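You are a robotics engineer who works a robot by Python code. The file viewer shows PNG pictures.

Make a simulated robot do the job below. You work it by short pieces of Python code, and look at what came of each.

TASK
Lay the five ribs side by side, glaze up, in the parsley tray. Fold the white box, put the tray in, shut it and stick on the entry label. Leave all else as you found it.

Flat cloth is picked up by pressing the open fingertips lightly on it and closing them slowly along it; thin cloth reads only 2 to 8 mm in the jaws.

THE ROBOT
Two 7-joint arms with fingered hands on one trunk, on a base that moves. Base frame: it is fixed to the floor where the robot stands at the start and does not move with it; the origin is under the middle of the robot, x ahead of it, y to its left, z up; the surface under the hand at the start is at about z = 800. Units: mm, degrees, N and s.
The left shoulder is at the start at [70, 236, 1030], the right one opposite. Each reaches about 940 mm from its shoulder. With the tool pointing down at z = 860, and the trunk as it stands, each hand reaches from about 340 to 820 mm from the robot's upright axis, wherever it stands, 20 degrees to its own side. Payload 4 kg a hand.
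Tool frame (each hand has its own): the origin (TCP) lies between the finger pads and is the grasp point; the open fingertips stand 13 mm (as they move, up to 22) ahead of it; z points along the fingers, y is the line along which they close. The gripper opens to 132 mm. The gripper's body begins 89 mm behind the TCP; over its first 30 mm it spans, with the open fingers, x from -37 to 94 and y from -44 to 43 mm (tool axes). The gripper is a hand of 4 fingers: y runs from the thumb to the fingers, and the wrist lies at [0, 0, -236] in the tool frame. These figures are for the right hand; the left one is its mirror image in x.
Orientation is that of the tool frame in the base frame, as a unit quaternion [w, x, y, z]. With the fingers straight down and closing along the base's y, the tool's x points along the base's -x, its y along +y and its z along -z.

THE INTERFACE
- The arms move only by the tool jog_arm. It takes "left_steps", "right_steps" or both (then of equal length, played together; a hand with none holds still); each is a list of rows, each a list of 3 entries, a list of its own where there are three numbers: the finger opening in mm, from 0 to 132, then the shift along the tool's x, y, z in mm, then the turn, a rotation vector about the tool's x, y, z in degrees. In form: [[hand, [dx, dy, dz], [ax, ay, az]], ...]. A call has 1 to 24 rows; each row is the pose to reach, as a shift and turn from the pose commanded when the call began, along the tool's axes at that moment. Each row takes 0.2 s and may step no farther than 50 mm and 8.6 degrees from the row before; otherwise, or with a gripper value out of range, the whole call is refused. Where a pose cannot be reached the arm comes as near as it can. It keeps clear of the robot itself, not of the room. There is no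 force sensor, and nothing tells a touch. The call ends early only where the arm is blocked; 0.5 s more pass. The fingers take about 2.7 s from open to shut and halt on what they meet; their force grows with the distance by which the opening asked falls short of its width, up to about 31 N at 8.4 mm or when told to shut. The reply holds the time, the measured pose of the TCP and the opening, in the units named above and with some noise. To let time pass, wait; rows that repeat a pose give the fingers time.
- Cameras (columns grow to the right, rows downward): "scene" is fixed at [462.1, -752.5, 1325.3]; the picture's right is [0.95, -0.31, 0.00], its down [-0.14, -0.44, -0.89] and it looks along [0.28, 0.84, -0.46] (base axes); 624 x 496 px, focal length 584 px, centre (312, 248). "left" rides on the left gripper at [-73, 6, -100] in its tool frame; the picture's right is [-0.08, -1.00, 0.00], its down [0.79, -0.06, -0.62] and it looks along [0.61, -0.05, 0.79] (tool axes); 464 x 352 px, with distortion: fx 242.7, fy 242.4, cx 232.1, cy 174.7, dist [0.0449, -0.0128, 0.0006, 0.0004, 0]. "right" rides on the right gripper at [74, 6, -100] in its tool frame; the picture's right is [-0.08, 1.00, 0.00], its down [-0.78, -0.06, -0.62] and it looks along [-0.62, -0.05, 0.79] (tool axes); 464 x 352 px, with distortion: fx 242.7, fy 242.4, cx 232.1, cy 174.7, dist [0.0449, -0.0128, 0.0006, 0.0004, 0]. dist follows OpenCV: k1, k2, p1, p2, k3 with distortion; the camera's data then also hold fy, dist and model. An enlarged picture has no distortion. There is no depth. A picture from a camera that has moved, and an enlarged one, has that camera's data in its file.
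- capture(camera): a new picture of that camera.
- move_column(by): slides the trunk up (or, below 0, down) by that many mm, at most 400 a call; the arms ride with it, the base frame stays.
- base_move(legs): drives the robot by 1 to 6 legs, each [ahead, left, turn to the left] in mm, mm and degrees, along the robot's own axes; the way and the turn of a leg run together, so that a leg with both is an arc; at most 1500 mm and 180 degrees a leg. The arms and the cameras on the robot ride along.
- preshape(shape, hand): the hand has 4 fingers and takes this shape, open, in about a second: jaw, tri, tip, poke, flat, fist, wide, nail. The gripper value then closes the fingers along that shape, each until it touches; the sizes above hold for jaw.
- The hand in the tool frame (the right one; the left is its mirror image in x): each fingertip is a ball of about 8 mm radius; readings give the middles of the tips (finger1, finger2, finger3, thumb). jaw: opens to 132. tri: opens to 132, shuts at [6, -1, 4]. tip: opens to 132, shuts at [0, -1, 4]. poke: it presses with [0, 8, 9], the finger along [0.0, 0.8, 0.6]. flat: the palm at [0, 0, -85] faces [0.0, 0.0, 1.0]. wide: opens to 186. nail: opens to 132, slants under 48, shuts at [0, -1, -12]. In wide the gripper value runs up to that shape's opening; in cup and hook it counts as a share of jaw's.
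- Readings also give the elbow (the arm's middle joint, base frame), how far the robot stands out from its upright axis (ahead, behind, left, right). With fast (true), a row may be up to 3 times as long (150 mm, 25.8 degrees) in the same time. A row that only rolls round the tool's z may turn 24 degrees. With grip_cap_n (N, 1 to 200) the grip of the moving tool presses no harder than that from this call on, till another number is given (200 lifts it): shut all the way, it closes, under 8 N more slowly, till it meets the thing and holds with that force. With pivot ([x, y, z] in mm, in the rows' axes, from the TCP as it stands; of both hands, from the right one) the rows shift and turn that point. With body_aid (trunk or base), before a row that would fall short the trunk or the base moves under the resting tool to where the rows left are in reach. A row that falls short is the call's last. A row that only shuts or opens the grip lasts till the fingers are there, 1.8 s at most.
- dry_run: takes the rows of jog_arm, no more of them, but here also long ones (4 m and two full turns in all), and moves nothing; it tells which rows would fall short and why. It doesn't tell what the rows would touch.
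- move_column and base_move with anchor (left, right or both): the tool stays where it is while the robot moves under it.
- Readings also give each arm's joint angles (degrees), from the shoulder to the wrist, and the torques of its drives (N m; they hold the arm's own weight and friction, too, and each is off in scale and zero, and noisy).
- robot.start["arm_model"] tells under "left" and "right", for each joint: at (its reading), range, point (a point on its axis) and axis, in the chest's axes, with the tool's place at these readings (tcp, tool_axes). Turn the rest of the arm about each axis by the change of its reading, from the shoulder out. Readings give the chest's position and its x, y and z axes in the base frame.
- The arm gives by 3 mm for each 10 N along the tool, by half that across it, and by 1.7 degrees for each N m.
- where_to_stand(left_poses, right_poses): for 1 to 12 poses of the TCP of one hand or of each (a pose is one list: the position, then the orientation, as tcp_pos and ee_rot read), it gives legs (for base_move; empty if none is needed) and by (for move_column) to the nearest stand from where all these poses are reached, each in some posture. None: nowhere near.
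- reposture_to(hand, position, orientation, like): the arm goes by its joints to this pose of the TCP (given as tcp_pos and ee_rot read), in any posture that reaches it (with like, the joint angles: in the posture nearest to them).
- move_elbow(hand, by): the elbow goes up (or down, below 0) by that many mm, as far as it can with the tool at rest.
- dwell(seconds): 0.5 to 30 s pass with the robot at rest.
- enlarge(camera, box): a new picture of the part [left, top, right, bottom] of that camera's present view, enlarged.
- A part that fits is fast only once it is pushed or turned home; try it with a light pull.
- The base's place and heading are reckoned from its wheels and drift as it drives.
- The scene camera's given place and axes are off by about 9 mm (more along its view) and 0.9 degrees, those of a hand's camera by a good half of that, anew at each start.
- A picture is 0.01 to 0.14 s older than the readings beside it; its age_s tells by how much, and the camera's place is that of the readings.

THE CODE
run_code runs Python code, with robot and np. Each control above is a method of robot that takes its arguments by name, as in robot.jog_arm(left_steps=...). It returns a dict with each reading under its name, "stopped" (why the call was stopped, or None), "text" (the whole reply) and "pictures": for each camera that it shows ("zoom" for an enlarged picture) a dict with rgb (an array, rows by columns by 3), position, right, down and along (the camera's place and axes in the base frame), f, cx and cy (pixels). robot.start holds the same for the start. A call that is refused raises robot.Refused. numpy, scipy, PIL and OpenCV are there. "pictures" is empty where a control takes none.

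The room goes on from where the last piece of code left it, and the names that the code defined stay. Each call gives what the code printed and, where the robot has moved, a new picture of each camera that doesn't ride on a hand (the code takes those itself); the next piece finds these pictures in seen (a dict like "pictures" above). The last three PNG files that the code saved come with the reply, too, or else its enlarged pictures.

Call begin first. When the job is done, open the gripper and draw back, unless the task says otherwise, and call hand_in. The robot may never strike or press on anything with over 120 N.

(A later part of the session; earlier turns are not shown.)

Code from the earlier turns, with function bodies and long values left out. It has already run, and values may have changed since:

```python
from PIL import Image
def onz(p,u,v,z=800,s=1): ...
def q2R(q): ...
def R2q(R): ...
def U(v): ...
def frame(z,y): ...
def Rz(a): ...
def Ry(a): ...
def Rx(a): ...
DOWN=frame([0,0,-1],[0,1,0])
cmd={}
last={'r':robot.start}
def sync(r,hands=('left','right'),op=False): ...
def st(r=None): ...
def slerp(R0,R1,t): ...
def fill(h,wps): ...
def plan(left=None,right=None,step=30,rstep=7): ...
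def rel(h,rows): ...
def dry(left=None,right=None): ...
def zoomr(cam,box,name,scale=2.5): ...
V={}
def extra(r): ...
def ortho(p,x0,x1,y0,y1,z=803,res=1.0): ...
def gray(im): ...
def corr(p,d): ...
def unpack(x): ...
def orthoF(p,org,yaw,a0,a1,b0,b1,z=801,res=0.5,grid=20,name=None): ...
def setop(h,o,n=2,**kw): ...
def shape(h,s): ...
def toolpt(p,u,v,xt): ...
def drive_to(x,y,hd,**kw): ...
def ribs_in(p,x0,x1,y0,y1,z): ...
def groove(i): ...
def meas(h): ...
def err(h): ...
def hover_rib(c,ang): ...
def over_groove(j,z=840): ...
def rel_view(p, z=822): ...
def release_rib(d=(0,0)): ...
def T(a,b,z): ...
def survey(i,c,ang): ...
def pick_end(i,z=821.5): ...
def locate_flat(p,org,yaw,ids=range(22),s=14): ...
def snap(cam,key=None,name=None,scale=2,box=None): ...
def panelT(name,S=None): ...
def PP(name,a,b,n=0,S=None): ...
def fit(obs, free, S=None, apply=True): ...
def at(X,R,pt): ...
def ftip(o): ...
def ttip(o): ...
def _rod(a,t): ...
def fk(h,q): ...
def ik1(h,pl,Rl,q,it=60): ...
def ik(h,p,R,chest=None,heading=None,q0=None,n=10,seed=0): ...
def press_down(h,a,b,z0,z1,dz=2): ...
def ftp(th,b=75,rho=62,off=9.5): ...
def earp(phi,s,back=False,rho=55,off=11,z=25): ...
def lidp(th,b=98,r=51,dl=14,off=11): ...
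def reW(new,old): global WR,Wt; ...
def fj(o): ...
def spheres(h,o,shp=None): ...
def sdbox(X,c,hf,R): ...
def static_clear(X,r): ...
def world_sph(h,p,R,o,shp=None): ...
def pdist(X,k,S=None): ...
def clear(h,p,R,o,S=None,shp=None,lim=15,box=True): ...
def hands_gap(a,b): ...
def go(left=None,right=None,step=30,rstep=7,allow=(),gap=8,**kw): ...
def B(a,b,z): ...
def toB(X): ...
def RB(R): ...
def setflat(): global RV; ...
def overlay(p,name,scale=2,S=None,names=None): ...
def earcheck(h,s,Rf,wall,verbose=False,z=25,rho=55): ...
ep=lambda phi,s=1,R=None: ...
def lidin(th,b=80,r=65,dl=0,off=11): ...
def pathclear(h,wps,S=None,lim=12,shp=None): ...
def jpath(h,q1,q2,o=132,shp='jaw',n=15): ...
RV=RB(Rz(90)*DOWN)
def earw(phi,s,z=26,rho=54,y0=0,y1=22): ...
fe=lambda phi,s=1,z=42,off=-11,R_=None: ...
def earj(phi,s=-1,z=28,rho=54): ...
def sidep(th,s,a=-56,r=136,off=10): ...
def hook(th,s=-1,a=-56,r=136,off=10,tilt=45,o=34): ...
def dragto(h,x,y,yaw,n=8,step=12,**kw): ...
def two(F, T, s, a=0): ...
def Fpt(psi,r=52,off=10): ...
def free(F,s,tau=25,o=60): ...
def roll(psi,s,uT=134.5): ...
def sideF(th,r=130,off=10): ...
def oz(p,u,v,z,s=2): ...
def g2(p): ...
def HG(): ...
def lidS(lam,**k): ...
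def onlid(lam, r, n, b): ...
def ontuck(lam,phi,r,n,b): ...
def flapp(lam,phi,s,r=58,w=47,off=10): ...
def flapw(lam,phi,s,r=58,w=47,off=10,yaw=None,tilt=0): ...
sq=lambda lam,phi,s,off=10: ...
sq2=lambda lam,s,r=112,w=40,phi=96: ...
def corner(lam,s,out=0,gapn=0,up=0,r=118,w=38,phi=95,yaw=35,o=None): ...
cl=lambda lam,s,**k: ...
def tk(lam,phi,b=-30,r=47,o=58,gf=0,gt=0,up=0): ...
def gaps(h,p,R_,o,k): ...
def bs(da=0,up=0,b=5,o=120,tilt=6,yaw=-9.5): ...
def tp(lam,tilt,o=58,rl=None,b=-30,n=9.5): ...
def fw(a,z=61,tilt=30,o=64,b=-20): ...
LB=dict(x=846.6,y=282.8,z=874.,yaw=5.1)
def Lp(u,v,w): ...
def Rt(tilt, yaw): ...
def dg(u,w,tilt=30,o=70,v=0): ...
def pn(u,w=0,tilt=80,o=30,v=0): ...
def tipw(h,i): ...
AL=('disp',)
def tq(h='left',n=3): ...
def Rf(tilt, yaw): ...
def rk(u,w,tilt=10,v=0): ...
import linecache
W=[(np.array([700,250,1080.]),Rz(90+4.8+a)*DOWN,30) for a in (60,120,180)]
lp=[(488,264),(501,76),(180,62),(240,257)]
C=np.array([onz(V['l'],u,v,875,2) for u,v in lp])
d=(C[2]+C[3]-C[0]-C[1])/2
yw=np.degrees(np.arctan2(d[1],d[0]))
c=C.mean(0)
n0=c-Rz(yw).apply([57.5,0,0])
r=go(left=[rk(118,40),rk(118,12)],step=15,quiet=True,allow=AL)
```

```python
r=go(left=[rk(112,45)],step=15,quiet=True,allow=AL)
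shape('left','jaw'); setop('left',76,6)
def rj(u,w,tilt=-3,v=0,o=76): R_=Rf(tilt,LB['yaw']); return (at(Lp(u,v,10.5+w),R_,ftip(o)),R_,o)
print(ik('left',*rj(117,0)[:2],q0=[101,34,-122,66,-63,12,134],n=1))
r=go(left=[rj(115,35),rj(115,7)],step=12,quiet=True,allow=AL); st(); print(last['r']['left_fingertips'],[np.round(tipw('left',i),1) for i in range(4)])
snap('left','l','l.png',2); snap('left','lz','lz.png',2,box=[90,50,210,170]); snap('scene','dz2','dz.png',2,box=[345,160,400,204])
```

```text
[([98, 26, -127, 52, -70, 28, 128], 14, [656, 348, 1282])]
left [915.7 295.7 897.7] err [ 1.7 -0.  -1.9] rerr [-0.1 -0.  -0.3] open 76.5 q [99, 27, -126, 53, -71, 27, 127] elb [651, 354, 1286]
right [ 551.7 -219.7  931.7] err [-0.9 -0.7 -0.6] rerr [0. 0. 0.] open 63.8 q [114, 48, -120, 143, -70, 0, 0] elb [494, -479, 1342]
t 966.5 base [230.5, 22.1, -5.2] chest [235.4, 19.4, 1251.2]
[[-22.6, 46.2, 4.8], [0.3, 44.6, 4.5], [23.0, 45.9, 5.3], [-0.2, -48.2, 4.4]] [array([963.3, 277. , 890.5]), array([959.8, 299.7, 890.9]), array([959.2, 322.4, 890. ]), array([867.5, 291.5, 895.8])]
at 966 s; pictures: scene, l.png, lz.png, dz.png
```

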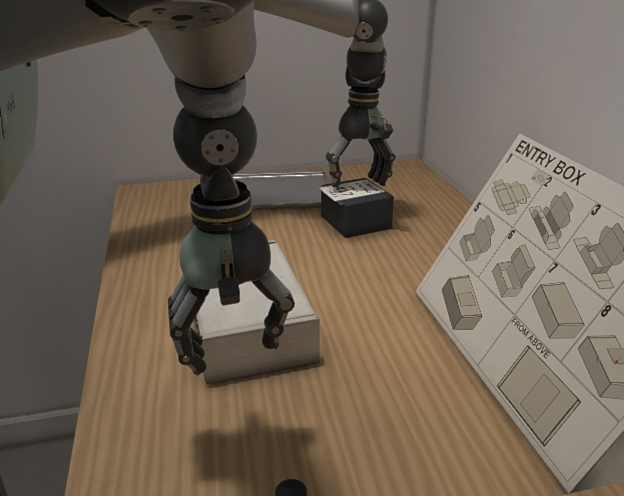

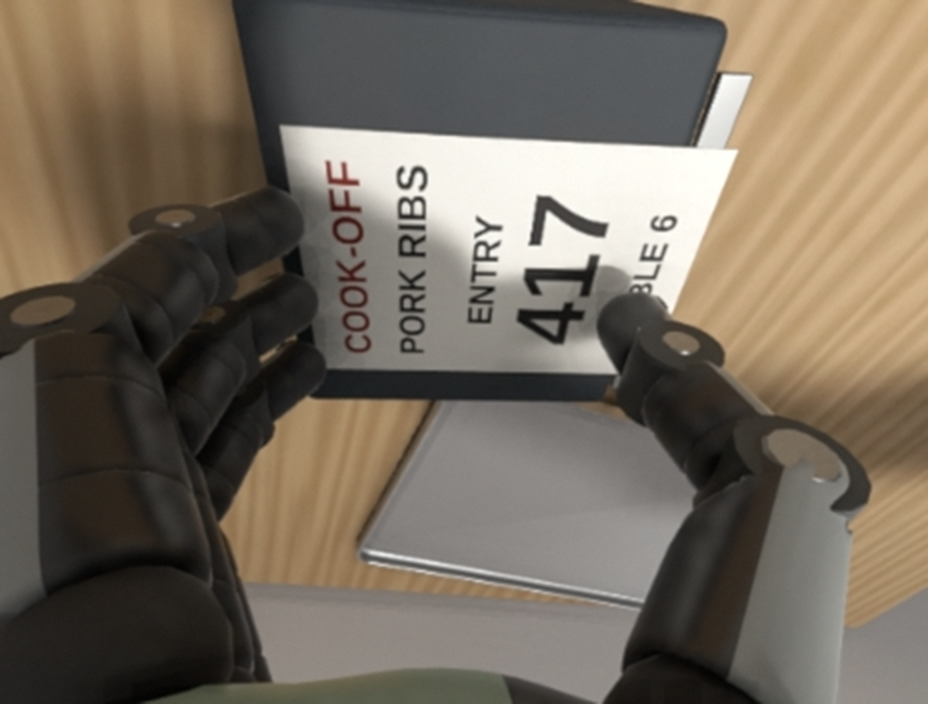

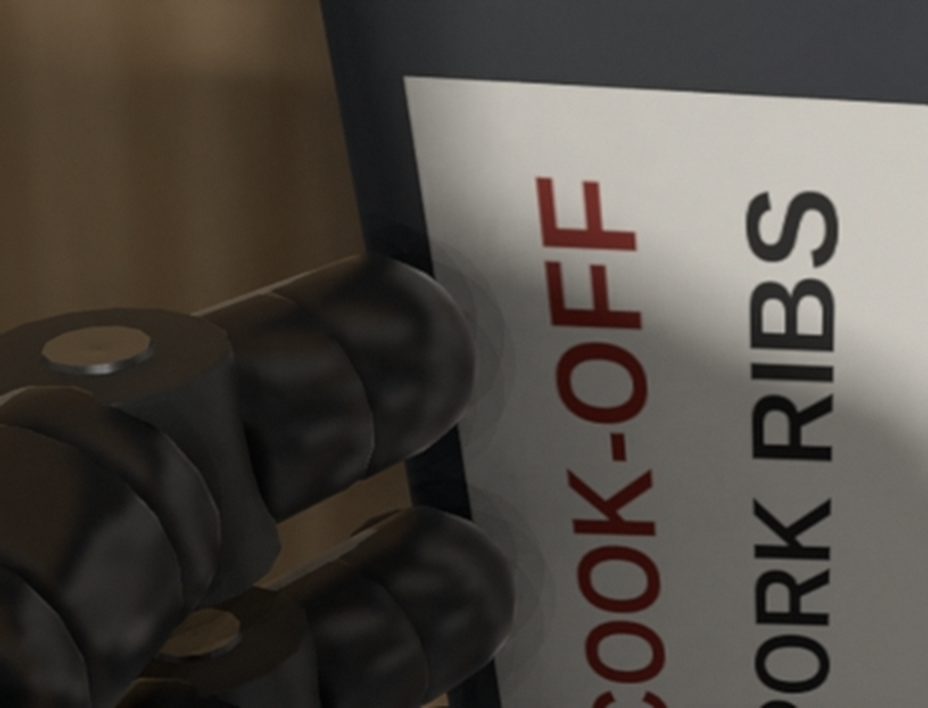

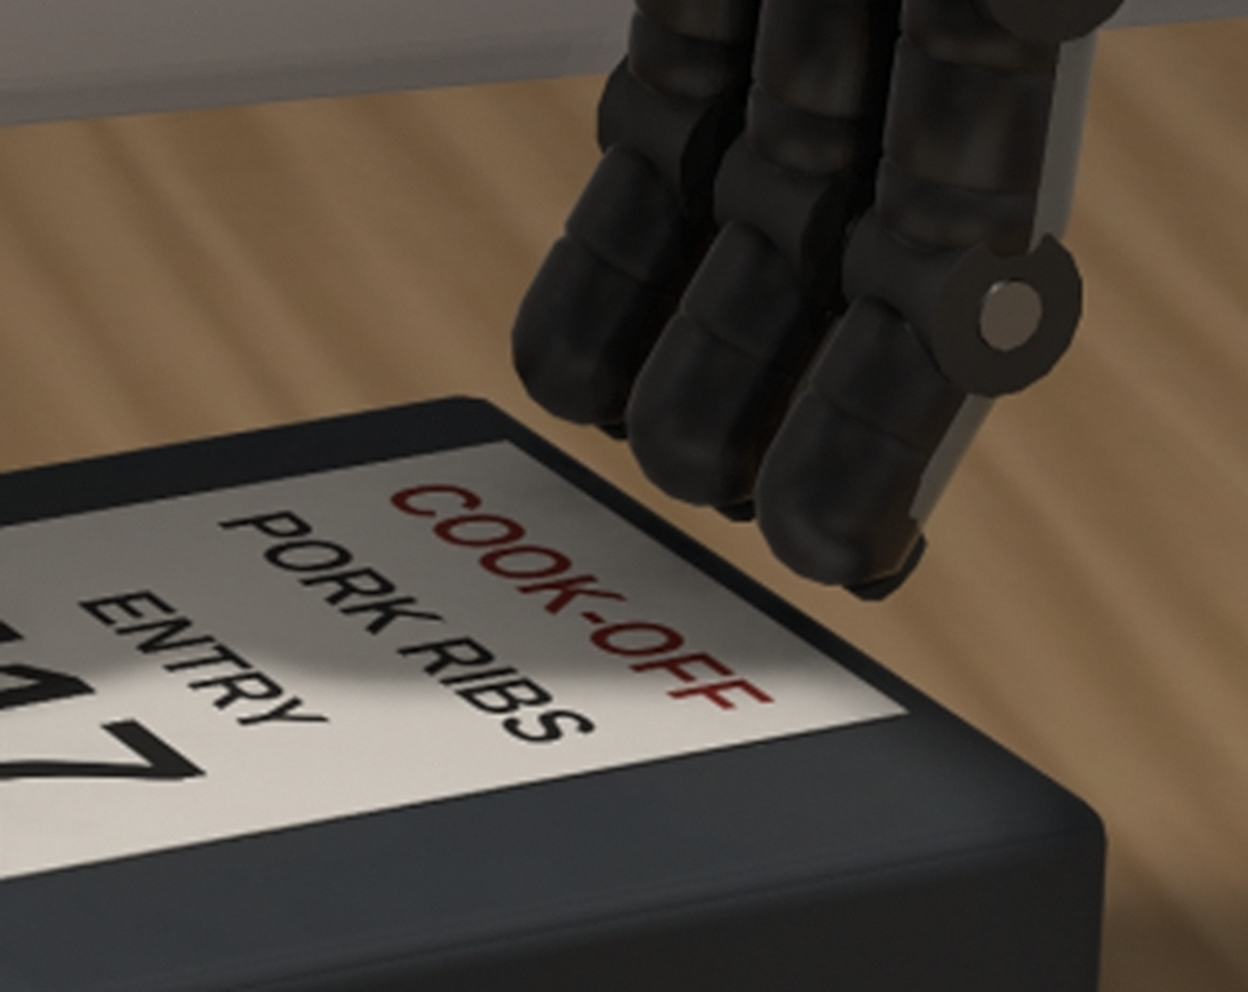

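```python
print('free',np.round(tq(n=1),2))
for w in (3,1,-0.5,-2):
    r=go(left=[rj(114.3,w)],step=2,quiet=True,allow=AL); print(w,np.round(tq(n=1),2),np.round(meas('left')[0]-cmd['left'][0],1),np.round(np.mean([tipw('left',i) for i in range(3)],0),1))
    if tq(n=1)[0]<T0-2 if 'T0' in dir() and False else False: break
snap('left','lz','lz.png',2,box=[90,50,210,170]); snap('scene','dz2','dz.png',2,box=[345,160,400,204])
```

```text
free [24.32 -1.92  6.66 -3.47 -0.13  0.22 -0.18]
3 [24.3  -1.17  6.11 -3.29 -0.02  0.15 -0.13] [ 1.5 -0.2 -2.6] [959.8 299.6 885.6]
1 [24.36 -1.9   6.04 -3.73 -0.03  0.22 -0.14] [ 2.6 -1.  -2.6] [960.9 298.8 883.6]
-0.5 [22.87 -1.12  5.4  -2.85 -0.06  0.13 -0.11] [ 2.6 -0.9 -1.6] [961.5 299.  883.1]
-2 [20.48 -1.07  4.86 -2.41  0.02  0.15 -0.1 ] [2.2 0.9 0.9] [960.6 300.4 884.5]
at 969 s; pictures: scene, lz.png, dz.png
```

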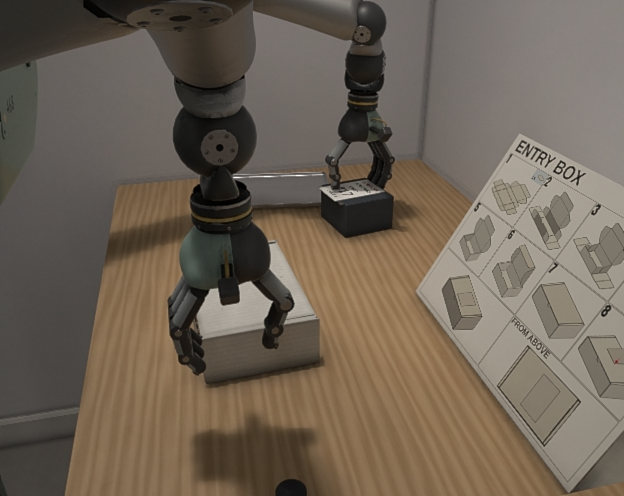

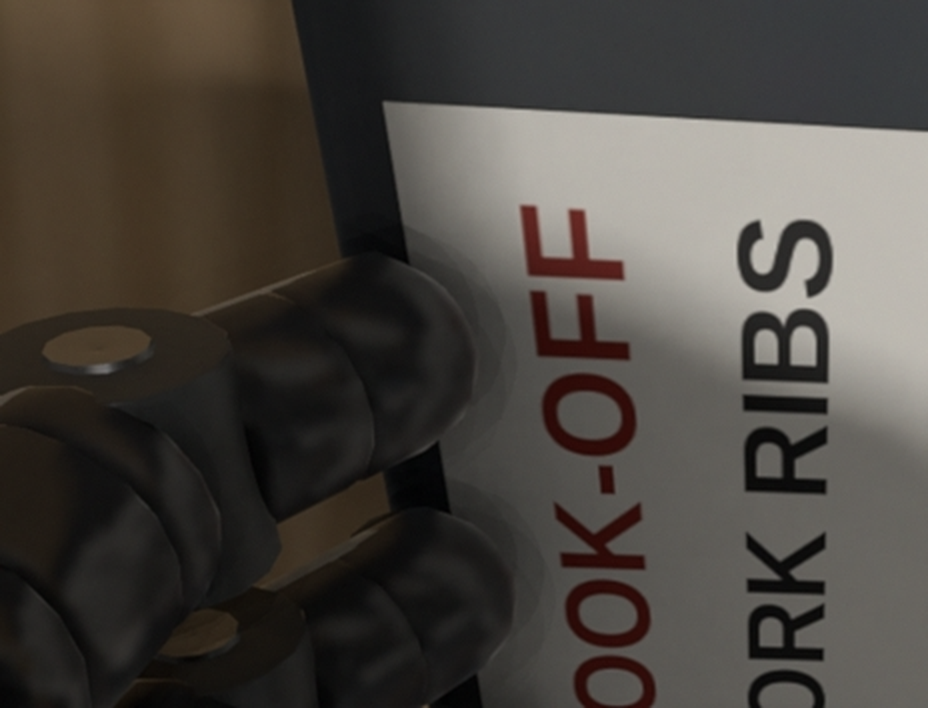

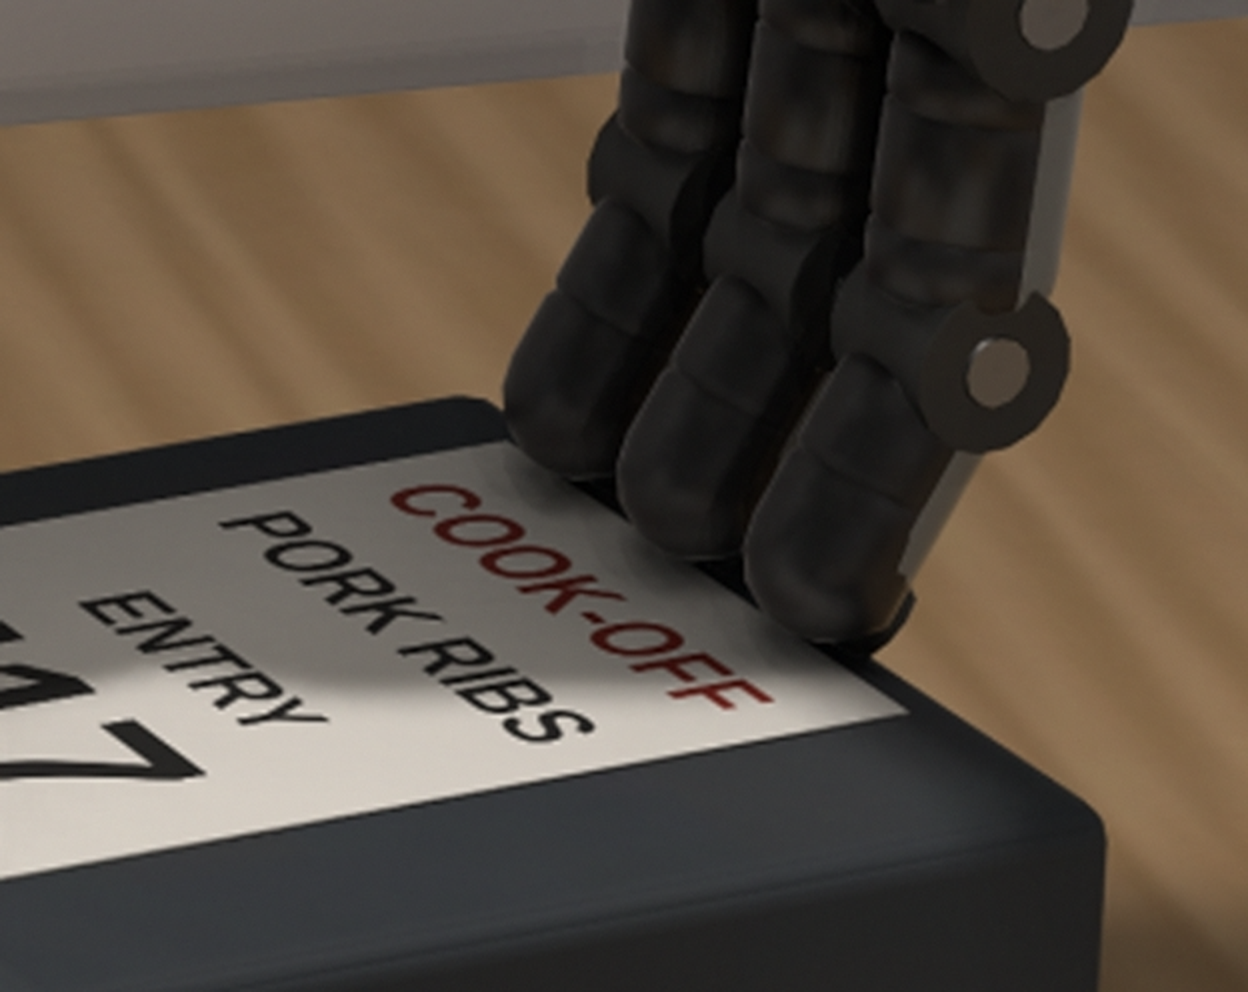

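```python
for u in (111,107,103):
    r=go(left=[rj(u,-1.5)],step=1.5,quiet=True,allow=AL); print(u,np.round(tq(n=1),2),np.round(meas('left')[0]-cmd['left'][0],1),np.round(np.mean([tipw('left',i) for i in range(3)],0),1))
snap('left','l','l.png',2); snap('scene','dz2','dz.png',2,box=[305,160,405,240])
```

```text
111 [21.81 -1.68  5.03 -2.44 -0.38  0.55 -0.17] [4.5 0.1 1.1] [961.  299.5 884.8]
107 [20.84 -1.35  5.57 -1.36 -1.03  0.79 -0.16] [5.6 1.5 0.1] [959.4 300.  883.4]
103 [20.78 -1.43  5.84 -2.25 -0.39  0.43 -0.17] [ 3.   1.7 -0.4] [946.9 300.2 883.5]
at 972 s; pictures: scene, l.png, dz.png
```

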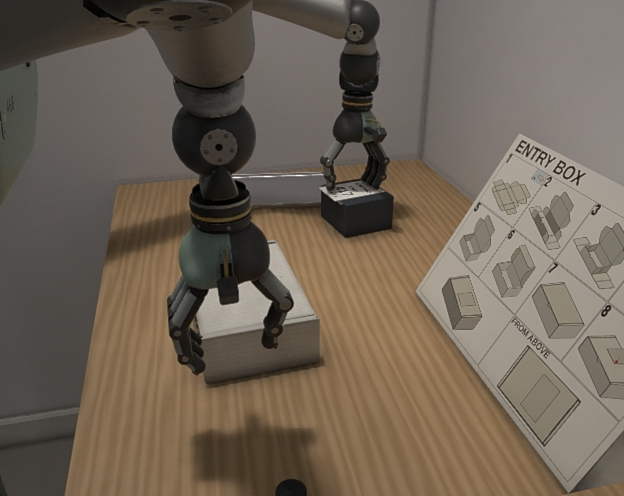

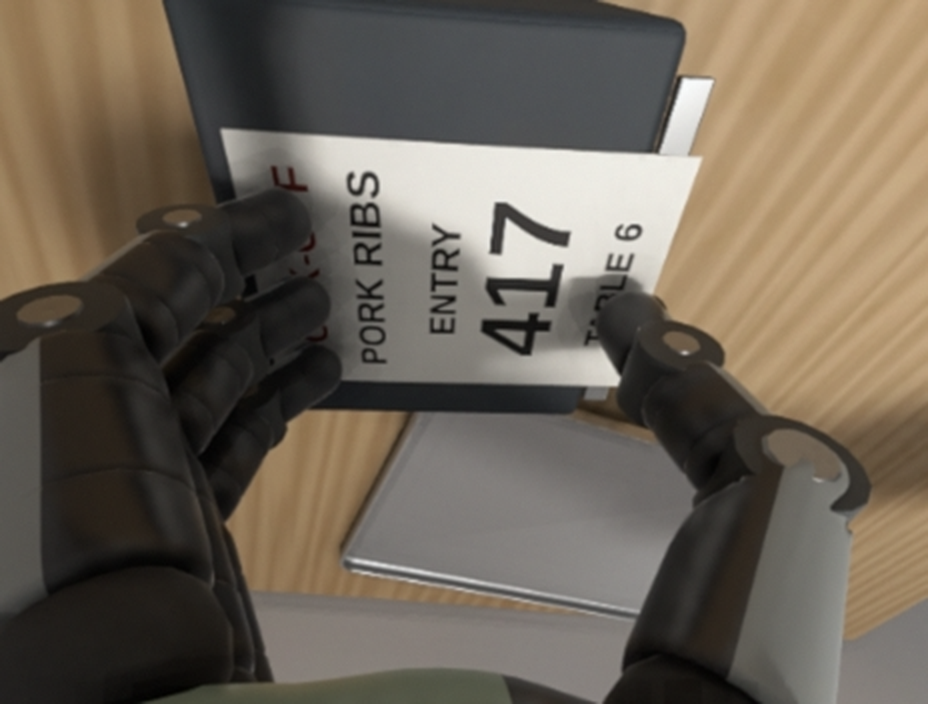

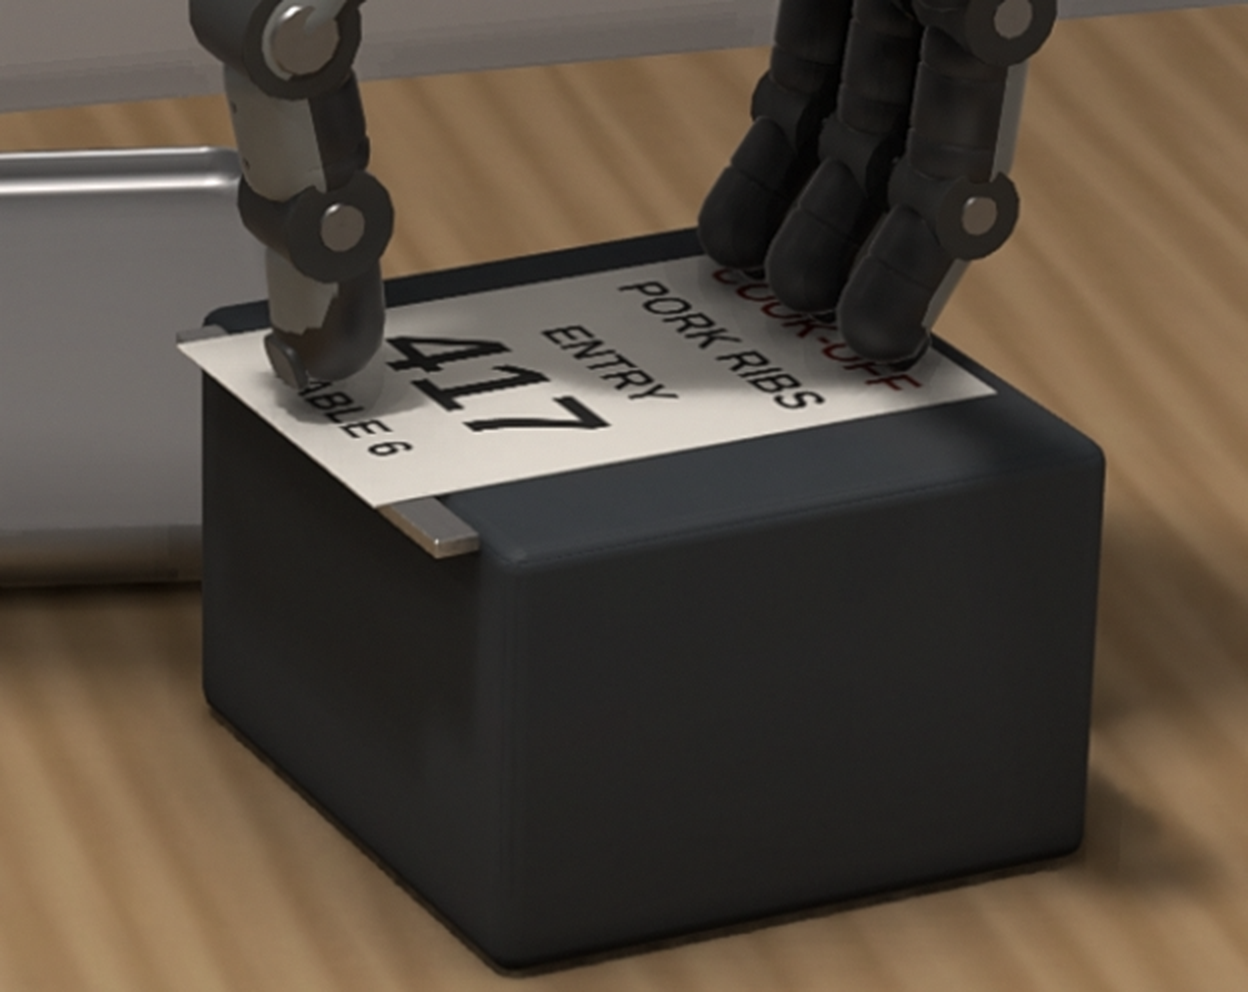

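```python
r=go(left=[rj(103,25)],step=8,quiet=True,allow=AL)
def rb(u,w,tilt=18,v=0,o=125): R_=Rf(tilt,LB['yaw']); return (at(Lp(u,v,8+w),R_,ftip(o)),R_,o)
W=[rb(85,60,8,o=100),rb(80,25),rb(80,6)]
pathclear('left',W,lim=25); print(clear('left',*rb(80,-10),lim=25))
r=go(left=W,step=12,quiet=True,allow=AL)
def Fest(h,T0,pt):
    r=last['r']; q=r[h+'_joint angles']; _,_,pts,axs=fk(h,q); C=Rz(r['robot x, y, heading'][2]); P_=C.inv().apply(pt-np.array(r['chest position']))
    J=np.array([np.cross(axs[i],(P_-pts[i])/1000) for i in range(7)]); w=np.array([1,1,1.2,1.5,4,5,5.])
    return np.round(C.apply(np.linalg.lstsq(J*w[:,None],-(np.array(r[h+'_joint torques'])-T0)*w,rcond=None)[0]),1)
r=go(left=[rb(80,4)],step=2,quiet=True,allow=AL); T0=tq(n=3); print(T0)
for w in (1,-2,-4,-6,-8):
    r=go(left=[rb(80,w)],step=2,quiet=True,allow=AL); F=Fest('left',T0,tipw('left',1)); print(w,F,np.round(tipw('left',1),1))
    if F[2]>11: break
WW=w
snap('scene','dz2','dz.png',2,box=[305,160,405,240])
```

```text
path 9 {'disp': (6, 'fT', 8)}
{'disp': (-10, 'fT'), 'table': (23, 'tT')}
[18.89 -2.32  8.83 -0.84  0.44 -0.11 -0.16]
1 [0.5 0.5 1.4] [925.3 298.2 881.2]
-2 [-1.3  0.6  4.5] [926.7 297.1 881.3]
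-4 [-2.2  0.4  7.5] [927.5 295.8 882.1]
-6 [-2.8  0.7 10.4] [928.8 297.4 882.2]
-8 [-3.2  0.9 12.9] [928.6 297.6 881.9]
at 980 s; pictures: scene, dz.png
```

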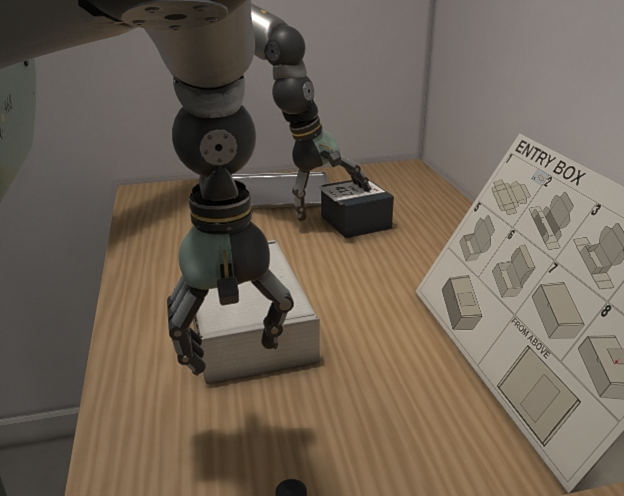

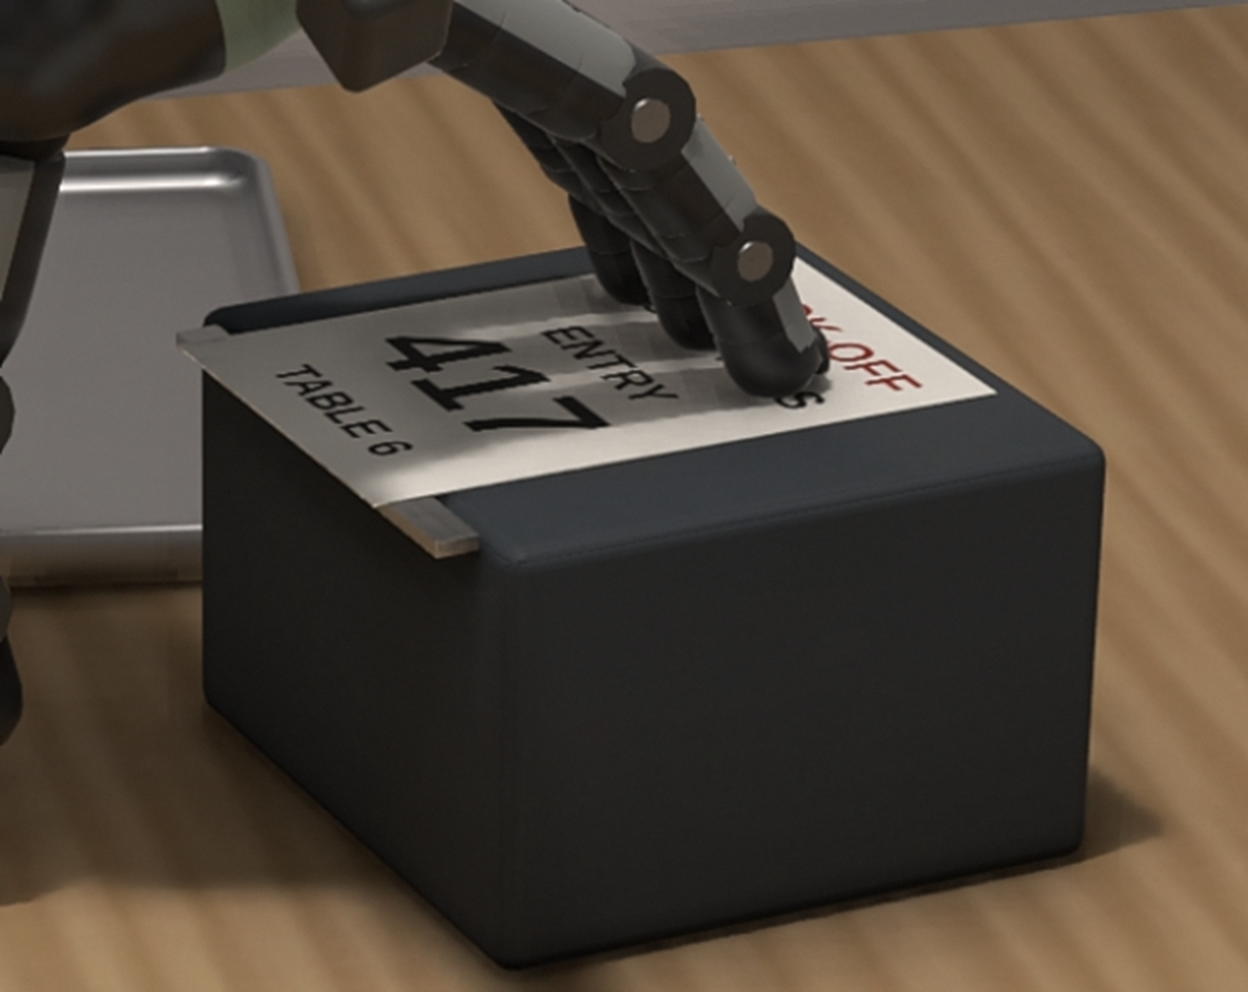

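```python
w=WW
for u in (76,72,68,64,60,56):
    r=go(left=[rb(u,w)],step=2,quiet=True,allow=AL); F=Fest('left',T0,tipw('left',1)); print(u,w,F,np.round(tipw('left',1),1))
    if F[2]<12: w-=1.5
snap('scene','dz2','dz.png',2,box=[305,160,405,240])
```

```text
76 -8 [ 1.3  1.7 10.7] [927.6 296.8 881. ]
72 -9.5 [ 5.9  1.6 11.7] [926.6 295.3 880.6]
68 -11.0 [ 7.4  1.  13.6] [919.4 294.3 879.9]
64 -11.0 [ 7.8  0.9 14.1] [915.6 295.6 883.3]
60 -11.0 [ 7.1  0.5 14.7] [911.7 295.7 882.3]
56 -11.0 [ 6.9  0.4 15.5] [907.  294.6 882. ]
at 985 s; pictures: scene, dz.png
```

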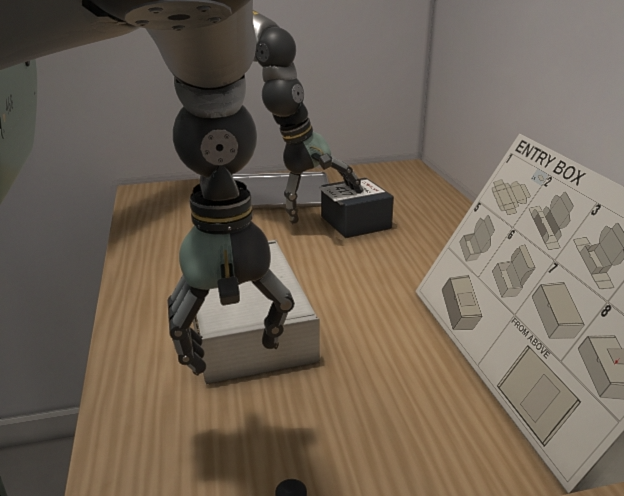

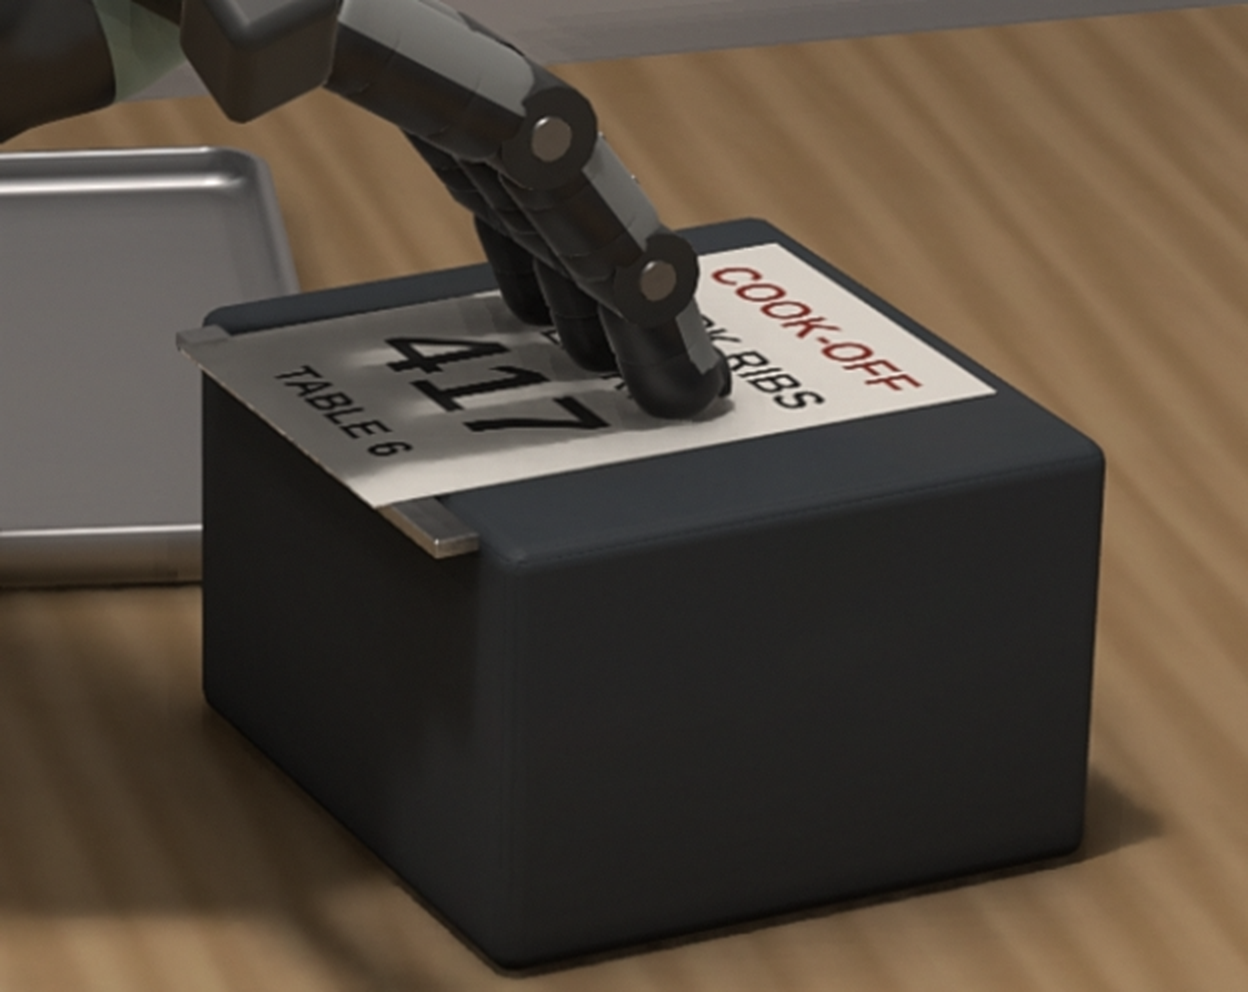

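```python
r=go(left=[rb(58,0),rb(58,40)],step=8,quiet=True,allow=AL)
p0=robot.start['pictures']['scene']['rgb']; p1=robot.capture(camera='scene')['pictures']['scene']['rgb']
a=Image.fromarray(p0[165:245,295:405].astype(np.uint8)).resize((660,480),Image.LANCZOS); b=Image.fromarray(p1[165:245,295:405].astype(np.uint8)).resize((660,480),Image.LANCZOS)
im=Image.new('RGB',(1320,480)); im.paste(a,(0,0)); im.paste(b,(660,0)); im.save('cmp.png')
print([k for k in V][:200])
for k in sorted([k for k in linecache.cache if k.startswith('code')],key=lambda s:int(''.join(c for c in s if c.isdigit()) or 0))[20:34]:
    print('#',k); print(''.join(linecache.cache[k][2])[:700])
```

```text
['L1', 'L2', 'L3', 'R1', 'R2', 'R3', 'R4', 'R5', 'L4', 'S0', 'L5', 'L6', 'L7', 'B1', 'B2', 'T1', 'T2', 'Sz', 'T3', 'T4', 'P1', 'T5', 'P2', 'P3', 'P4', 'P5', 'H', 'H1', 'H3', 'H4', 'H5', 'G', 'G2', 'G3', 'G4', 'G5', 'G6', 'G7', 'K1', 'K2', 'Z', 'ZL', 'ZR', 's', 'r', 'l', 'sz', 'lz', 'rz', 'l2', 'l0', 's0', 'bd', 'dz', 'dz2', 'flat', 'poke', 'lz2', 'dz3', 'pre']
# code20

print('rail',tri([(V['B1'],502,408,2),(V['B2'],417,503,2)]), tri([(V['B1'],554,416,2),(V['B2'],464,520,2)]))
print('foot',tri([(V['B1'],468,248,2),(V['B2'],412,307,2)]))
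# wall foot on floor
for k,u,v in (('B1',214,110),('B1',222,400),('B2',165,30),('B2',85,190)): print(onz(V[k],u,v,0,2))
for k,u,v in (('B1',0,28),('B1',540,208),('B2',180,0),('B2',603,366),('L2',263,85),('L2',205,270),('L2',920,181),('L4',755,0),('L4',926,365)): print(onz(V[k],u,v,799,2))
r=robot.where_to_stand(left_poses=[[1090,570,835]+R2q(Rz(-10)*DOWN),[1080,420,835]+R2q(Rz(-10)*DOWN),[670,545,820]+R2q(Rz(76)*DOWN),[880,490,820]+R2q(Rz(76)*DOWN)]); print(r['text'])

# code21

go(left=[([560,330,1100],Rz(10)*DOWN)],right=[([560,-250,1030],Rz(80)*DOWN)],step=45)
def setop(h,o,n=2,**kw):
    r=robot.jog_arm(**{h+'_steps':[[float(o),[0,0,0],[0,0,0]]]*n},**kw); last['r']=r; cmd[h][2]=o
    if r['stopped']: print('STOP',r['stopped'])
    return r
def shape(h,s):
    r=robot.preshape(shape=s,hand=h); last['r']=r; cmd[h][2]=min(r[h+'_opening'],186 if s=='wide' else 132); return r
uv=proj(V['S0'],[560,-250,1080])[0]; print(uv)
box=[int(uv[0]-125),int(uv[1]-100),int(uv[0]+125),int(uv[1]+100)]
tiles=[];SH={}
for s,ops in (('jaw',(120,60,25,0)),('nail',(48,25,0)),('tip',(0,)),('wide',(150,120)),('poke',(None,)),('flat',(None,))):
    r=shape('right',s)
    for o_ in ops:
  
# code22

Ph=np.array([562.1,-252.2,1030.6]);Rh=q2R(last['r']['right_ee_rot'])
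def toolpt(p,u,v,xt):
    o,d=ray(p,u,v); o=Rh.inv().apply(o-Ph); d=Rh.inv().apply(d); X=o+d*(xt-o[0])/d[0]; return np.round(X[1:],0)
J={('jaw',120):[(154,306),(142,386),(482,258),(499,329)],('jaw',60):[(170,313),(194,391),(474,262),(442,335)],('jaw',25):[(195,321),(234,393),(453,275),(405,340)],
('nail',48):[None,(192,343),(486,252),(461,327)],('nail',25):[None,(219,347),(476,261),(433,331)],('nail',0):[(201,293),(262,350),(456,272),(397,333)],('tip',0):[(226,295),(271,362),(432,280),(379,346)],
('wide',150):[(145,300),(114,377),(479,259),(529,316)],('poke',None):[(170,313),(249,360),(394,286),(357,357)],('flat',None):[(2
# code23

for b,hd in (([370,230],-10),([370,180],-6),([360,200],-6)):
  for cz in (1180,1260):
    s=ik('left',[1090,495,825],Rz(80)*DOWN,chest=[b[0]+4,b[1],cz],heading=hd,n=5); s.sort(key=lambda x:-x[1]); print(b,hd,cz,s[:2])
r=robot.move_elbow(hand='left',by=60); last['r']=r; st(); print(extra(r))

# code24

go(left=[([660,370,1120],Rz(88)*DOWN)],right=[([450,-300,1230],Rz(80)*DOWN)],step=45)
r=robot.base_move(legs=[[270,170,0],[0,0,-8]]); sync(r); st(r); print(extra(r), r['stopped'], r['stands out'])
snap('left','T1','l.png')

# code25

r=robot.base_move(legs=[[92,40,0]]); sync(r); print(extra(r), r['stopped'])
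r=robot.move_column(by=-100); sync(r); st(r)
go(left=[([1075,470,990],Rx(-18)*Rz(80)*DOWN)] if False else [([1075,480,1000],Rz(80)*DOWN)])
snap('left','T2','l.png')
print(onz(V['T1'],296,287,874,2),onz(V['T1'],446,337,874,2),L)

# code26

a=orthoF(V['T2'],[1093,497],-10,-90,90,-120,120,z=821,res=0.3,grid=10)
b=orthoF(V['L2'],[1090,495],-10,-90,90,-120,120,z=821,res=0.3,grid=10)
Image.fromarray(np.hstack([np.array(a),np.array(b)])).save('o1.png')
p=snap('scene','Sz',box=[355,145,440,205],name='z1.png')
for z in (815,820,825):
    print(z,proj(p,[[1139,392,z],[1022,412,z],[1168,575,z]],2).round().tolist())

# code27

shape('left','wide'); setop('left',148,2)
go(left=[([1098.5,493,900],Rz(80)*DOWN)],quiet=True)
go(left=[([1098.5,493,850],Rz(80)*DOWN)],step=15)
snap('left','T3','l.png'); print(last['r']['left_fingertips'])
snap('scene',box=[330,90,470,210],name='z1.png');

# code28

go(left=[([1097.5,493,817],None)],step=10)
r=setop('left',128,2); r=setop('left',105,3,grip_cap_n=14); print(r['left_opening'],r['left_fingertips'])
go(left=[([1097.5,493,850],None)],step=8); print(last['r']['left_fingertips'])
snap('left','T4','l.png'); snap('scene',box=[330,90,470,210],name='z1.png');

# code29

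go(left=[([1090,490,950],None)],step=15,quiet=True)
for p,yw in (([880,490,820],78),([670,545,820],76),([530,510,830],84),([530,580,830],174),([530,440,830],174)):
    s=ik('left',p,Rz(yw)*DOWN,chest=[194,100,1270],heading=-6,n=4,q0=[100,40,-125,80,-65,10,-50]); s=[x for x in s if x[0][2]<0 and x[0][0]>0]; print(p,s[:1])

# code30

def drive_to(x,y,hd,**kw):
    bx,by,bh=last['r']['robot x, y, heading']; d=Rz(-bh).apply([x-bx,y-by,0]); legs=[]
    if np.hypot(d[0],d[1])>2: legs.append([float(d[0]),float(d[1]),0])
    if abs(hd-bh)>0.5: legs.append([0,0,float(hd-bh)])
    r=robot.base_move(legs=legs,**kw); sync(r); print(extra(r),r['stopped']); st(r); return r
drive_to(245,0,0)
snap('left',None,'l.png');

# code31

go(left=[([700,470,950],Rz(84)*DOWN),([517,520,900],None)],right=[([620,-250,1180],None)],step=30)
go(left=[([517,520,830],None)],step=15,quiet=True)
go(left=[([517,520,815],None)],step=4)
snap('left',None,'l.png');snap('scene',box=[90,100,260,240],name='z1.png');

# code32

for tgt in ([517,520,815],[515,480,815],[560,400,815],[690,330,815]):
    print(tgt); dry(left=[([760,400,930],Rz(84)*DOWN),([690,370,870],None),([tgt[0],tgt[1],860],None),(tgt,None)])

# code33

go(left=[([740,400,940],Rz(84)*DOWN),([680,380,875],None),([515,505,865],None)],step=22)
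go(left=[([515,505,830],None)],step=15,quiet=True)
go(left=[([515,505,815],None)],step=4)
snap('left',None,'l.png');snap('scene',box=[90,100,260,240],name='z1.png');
at 987 s; pictures: scene, cmp.png
```

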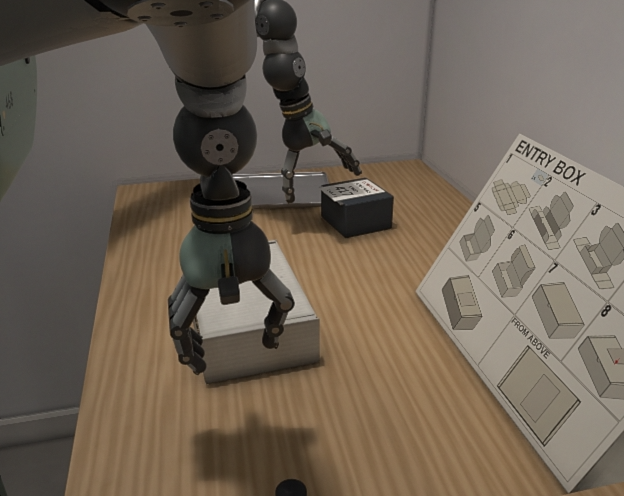

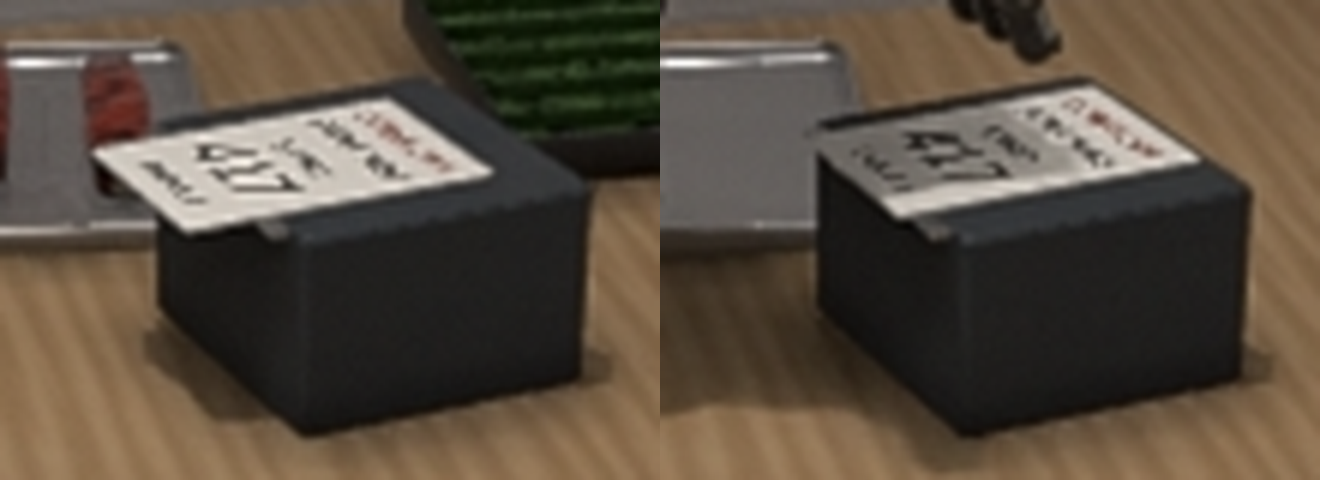

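```python
ch=np.array(last['r']['chest position'])
for tilt,o in ((-4,20),(-8,20),(-12,20),(-8,10)):
    print(tilt,o,[ik('left',*rj(119,0,tilt,o=o)[:2],chest=ch+[dx,dy,dz],heading=hd,q0=[99,27,-126,53,-71,27,127],n=1) for dx,dy,dz,hd in ((0,0,0,-5.2),(20,40,-40,-10))])
r=go(left=[rj(100,60,5,o=60),rj(112,25,-4,o=20)],step=14,quiet=True,allow=AL); setop('left',20,3); st(); print(last['r']['left_fingertips'])
snap('scene','dz2','dz.png',2,box=[340,150,400,198])
```

```text
-4 20 [[([94, 14, -141, 31, -67, 46, 123], 6, [669, 283, 1256])], [([104, 29, -129, 57, -72, 30, 132], 12, [693, 372, 1272])]]
-8 20 [[], [([102, 24, -135, 47, -74, 40, 127], 10, [701, 339, 1264])]]
-12 20 [[], []]
-8 10 [[], [([101, 22, -136, 44, -74, 42, 125], 10, [703, 330, 1260])]]
left [939.9 296.4 914.7] err [ 0.9 -1.6 -1.7] rerr [ 0.1 -0.  -0.2] open 19.6 q [96, 18, -131, 34, -75, 37, 118] elb [665, 300, 1275]
right [ 552.1 -220.2  932.1] err [-0.5 -1.2 -0.2] rerr [0. 0. 0.] open 63.8 q [113, 47, -121, 142, -70, -1, 0] elb [497, -477, 1348]
t 991.0 base [230.5, 22.1, -5.2] chest [235.4, 20.4, 1259.6]
[[-23.4, 17.9, 5.3], [0.0, 17.9, 4.6], [23.5, 18.1, 5.5], [0.2, -18.7, 4.1]]
at 991 s; pictures: scene, dz.png
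```

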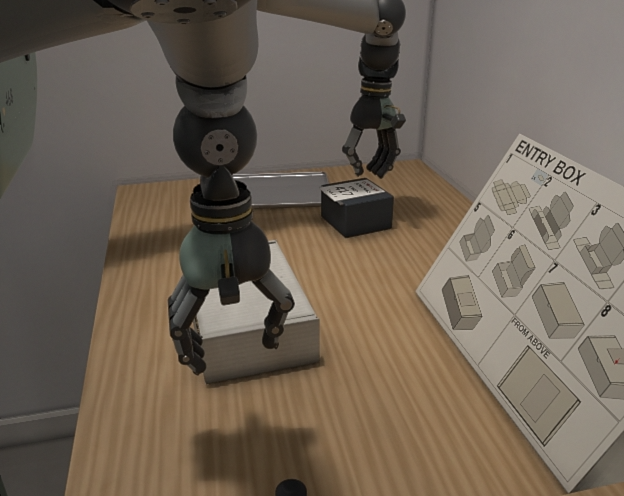

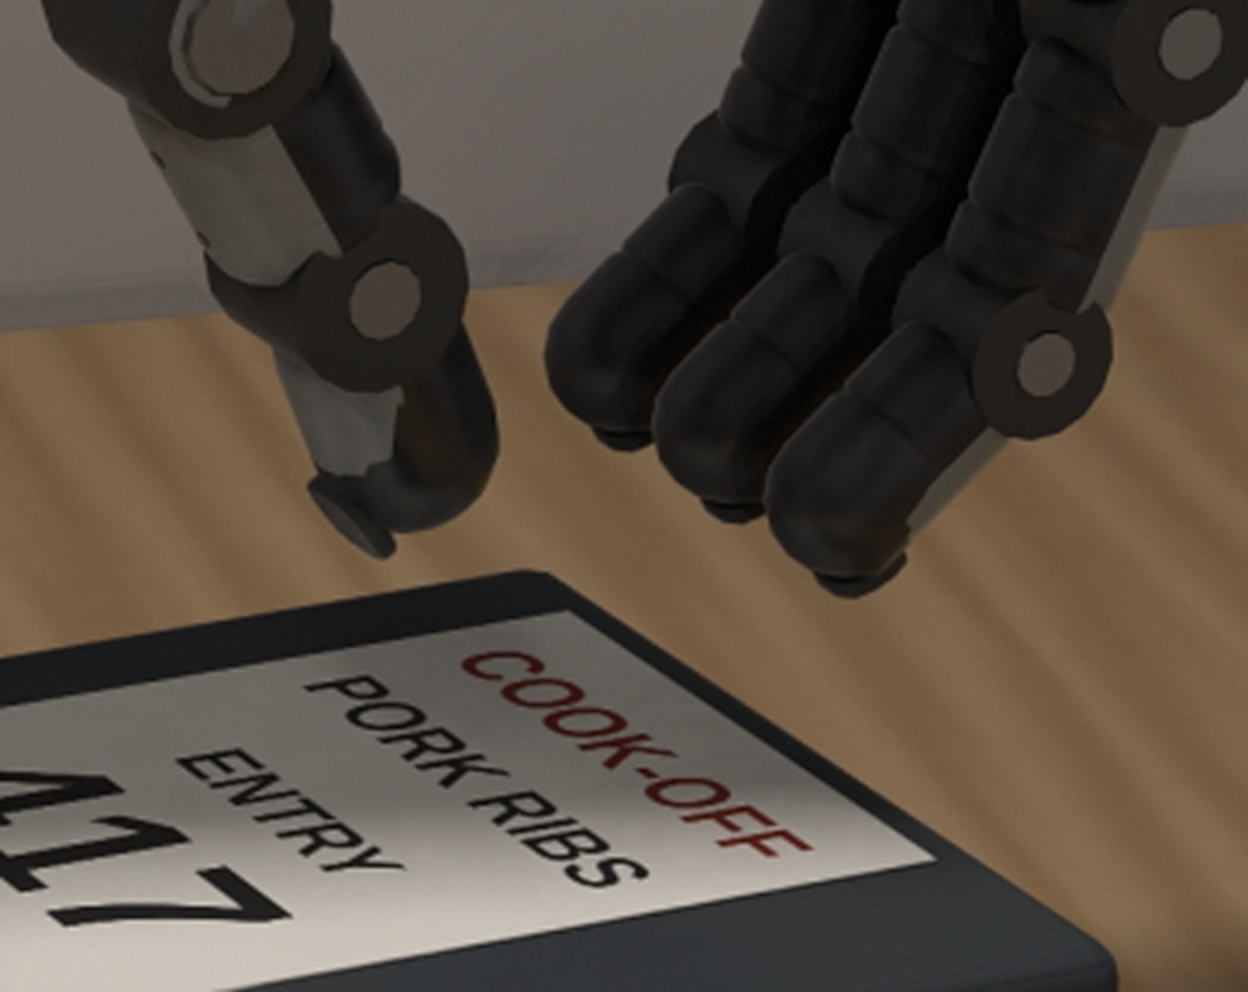

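```python
LB.update(z=873.5)
def th(u,w,tilt=60,v=0,o=40): R_=Rf(tilt,LB['yaw']); return (at(Lp(u,v,w),R_,ttip(o)),R_,o)
W=[rj(70,55,10,o=40),th(-40,40,40),th(-25,-10)]
pathclear('left',W,lim=25); print(clear('left',*th(-5,-10),lim=30),ik('left',*th(-5,-10)[:2],q0=[80,40,-120,90,-30,-50,110],n=1))
r=go(left=W,step=18,quiet=True,allow=AL)
r=go(left=[th(-12,-10)],step=4,quiet=True,allow=AL); st(); T0=tq(n=3)
snap('left','l','l.png',2); snap('scene','dz2','dz.png',2,box=[300,165,360,213])
```

```text
path 12 {'disp': (17, 'tT', 11)}
{'disp': (-3, 'tT')} [([46, 68, -88, 119, 23, -58, 76], 25, [468, 545, 1149])]
left [846.6 290.6 889.4] err [ 2.8  1.1 -1.6] rerr [-0.2  0.1  0. ] open 39.4 q [76, 65, -124, 120, 25, -61, 89] elb [507, 539, 1202]
right [ 552.2 -219.6  932.4] err [-0.4 -0.6  0.1] rerr [-0.  -0.2  0. ] open 63.8 q [113, 47, -121, 142, -70, -1, 0] elb [496, -475, 1346]
t 996.3 base [230.5, 22.1, -5.2] chest [234.5, 20.0, 1260.2]
at 996 s; pictures: scene, l.png, dz.png
```

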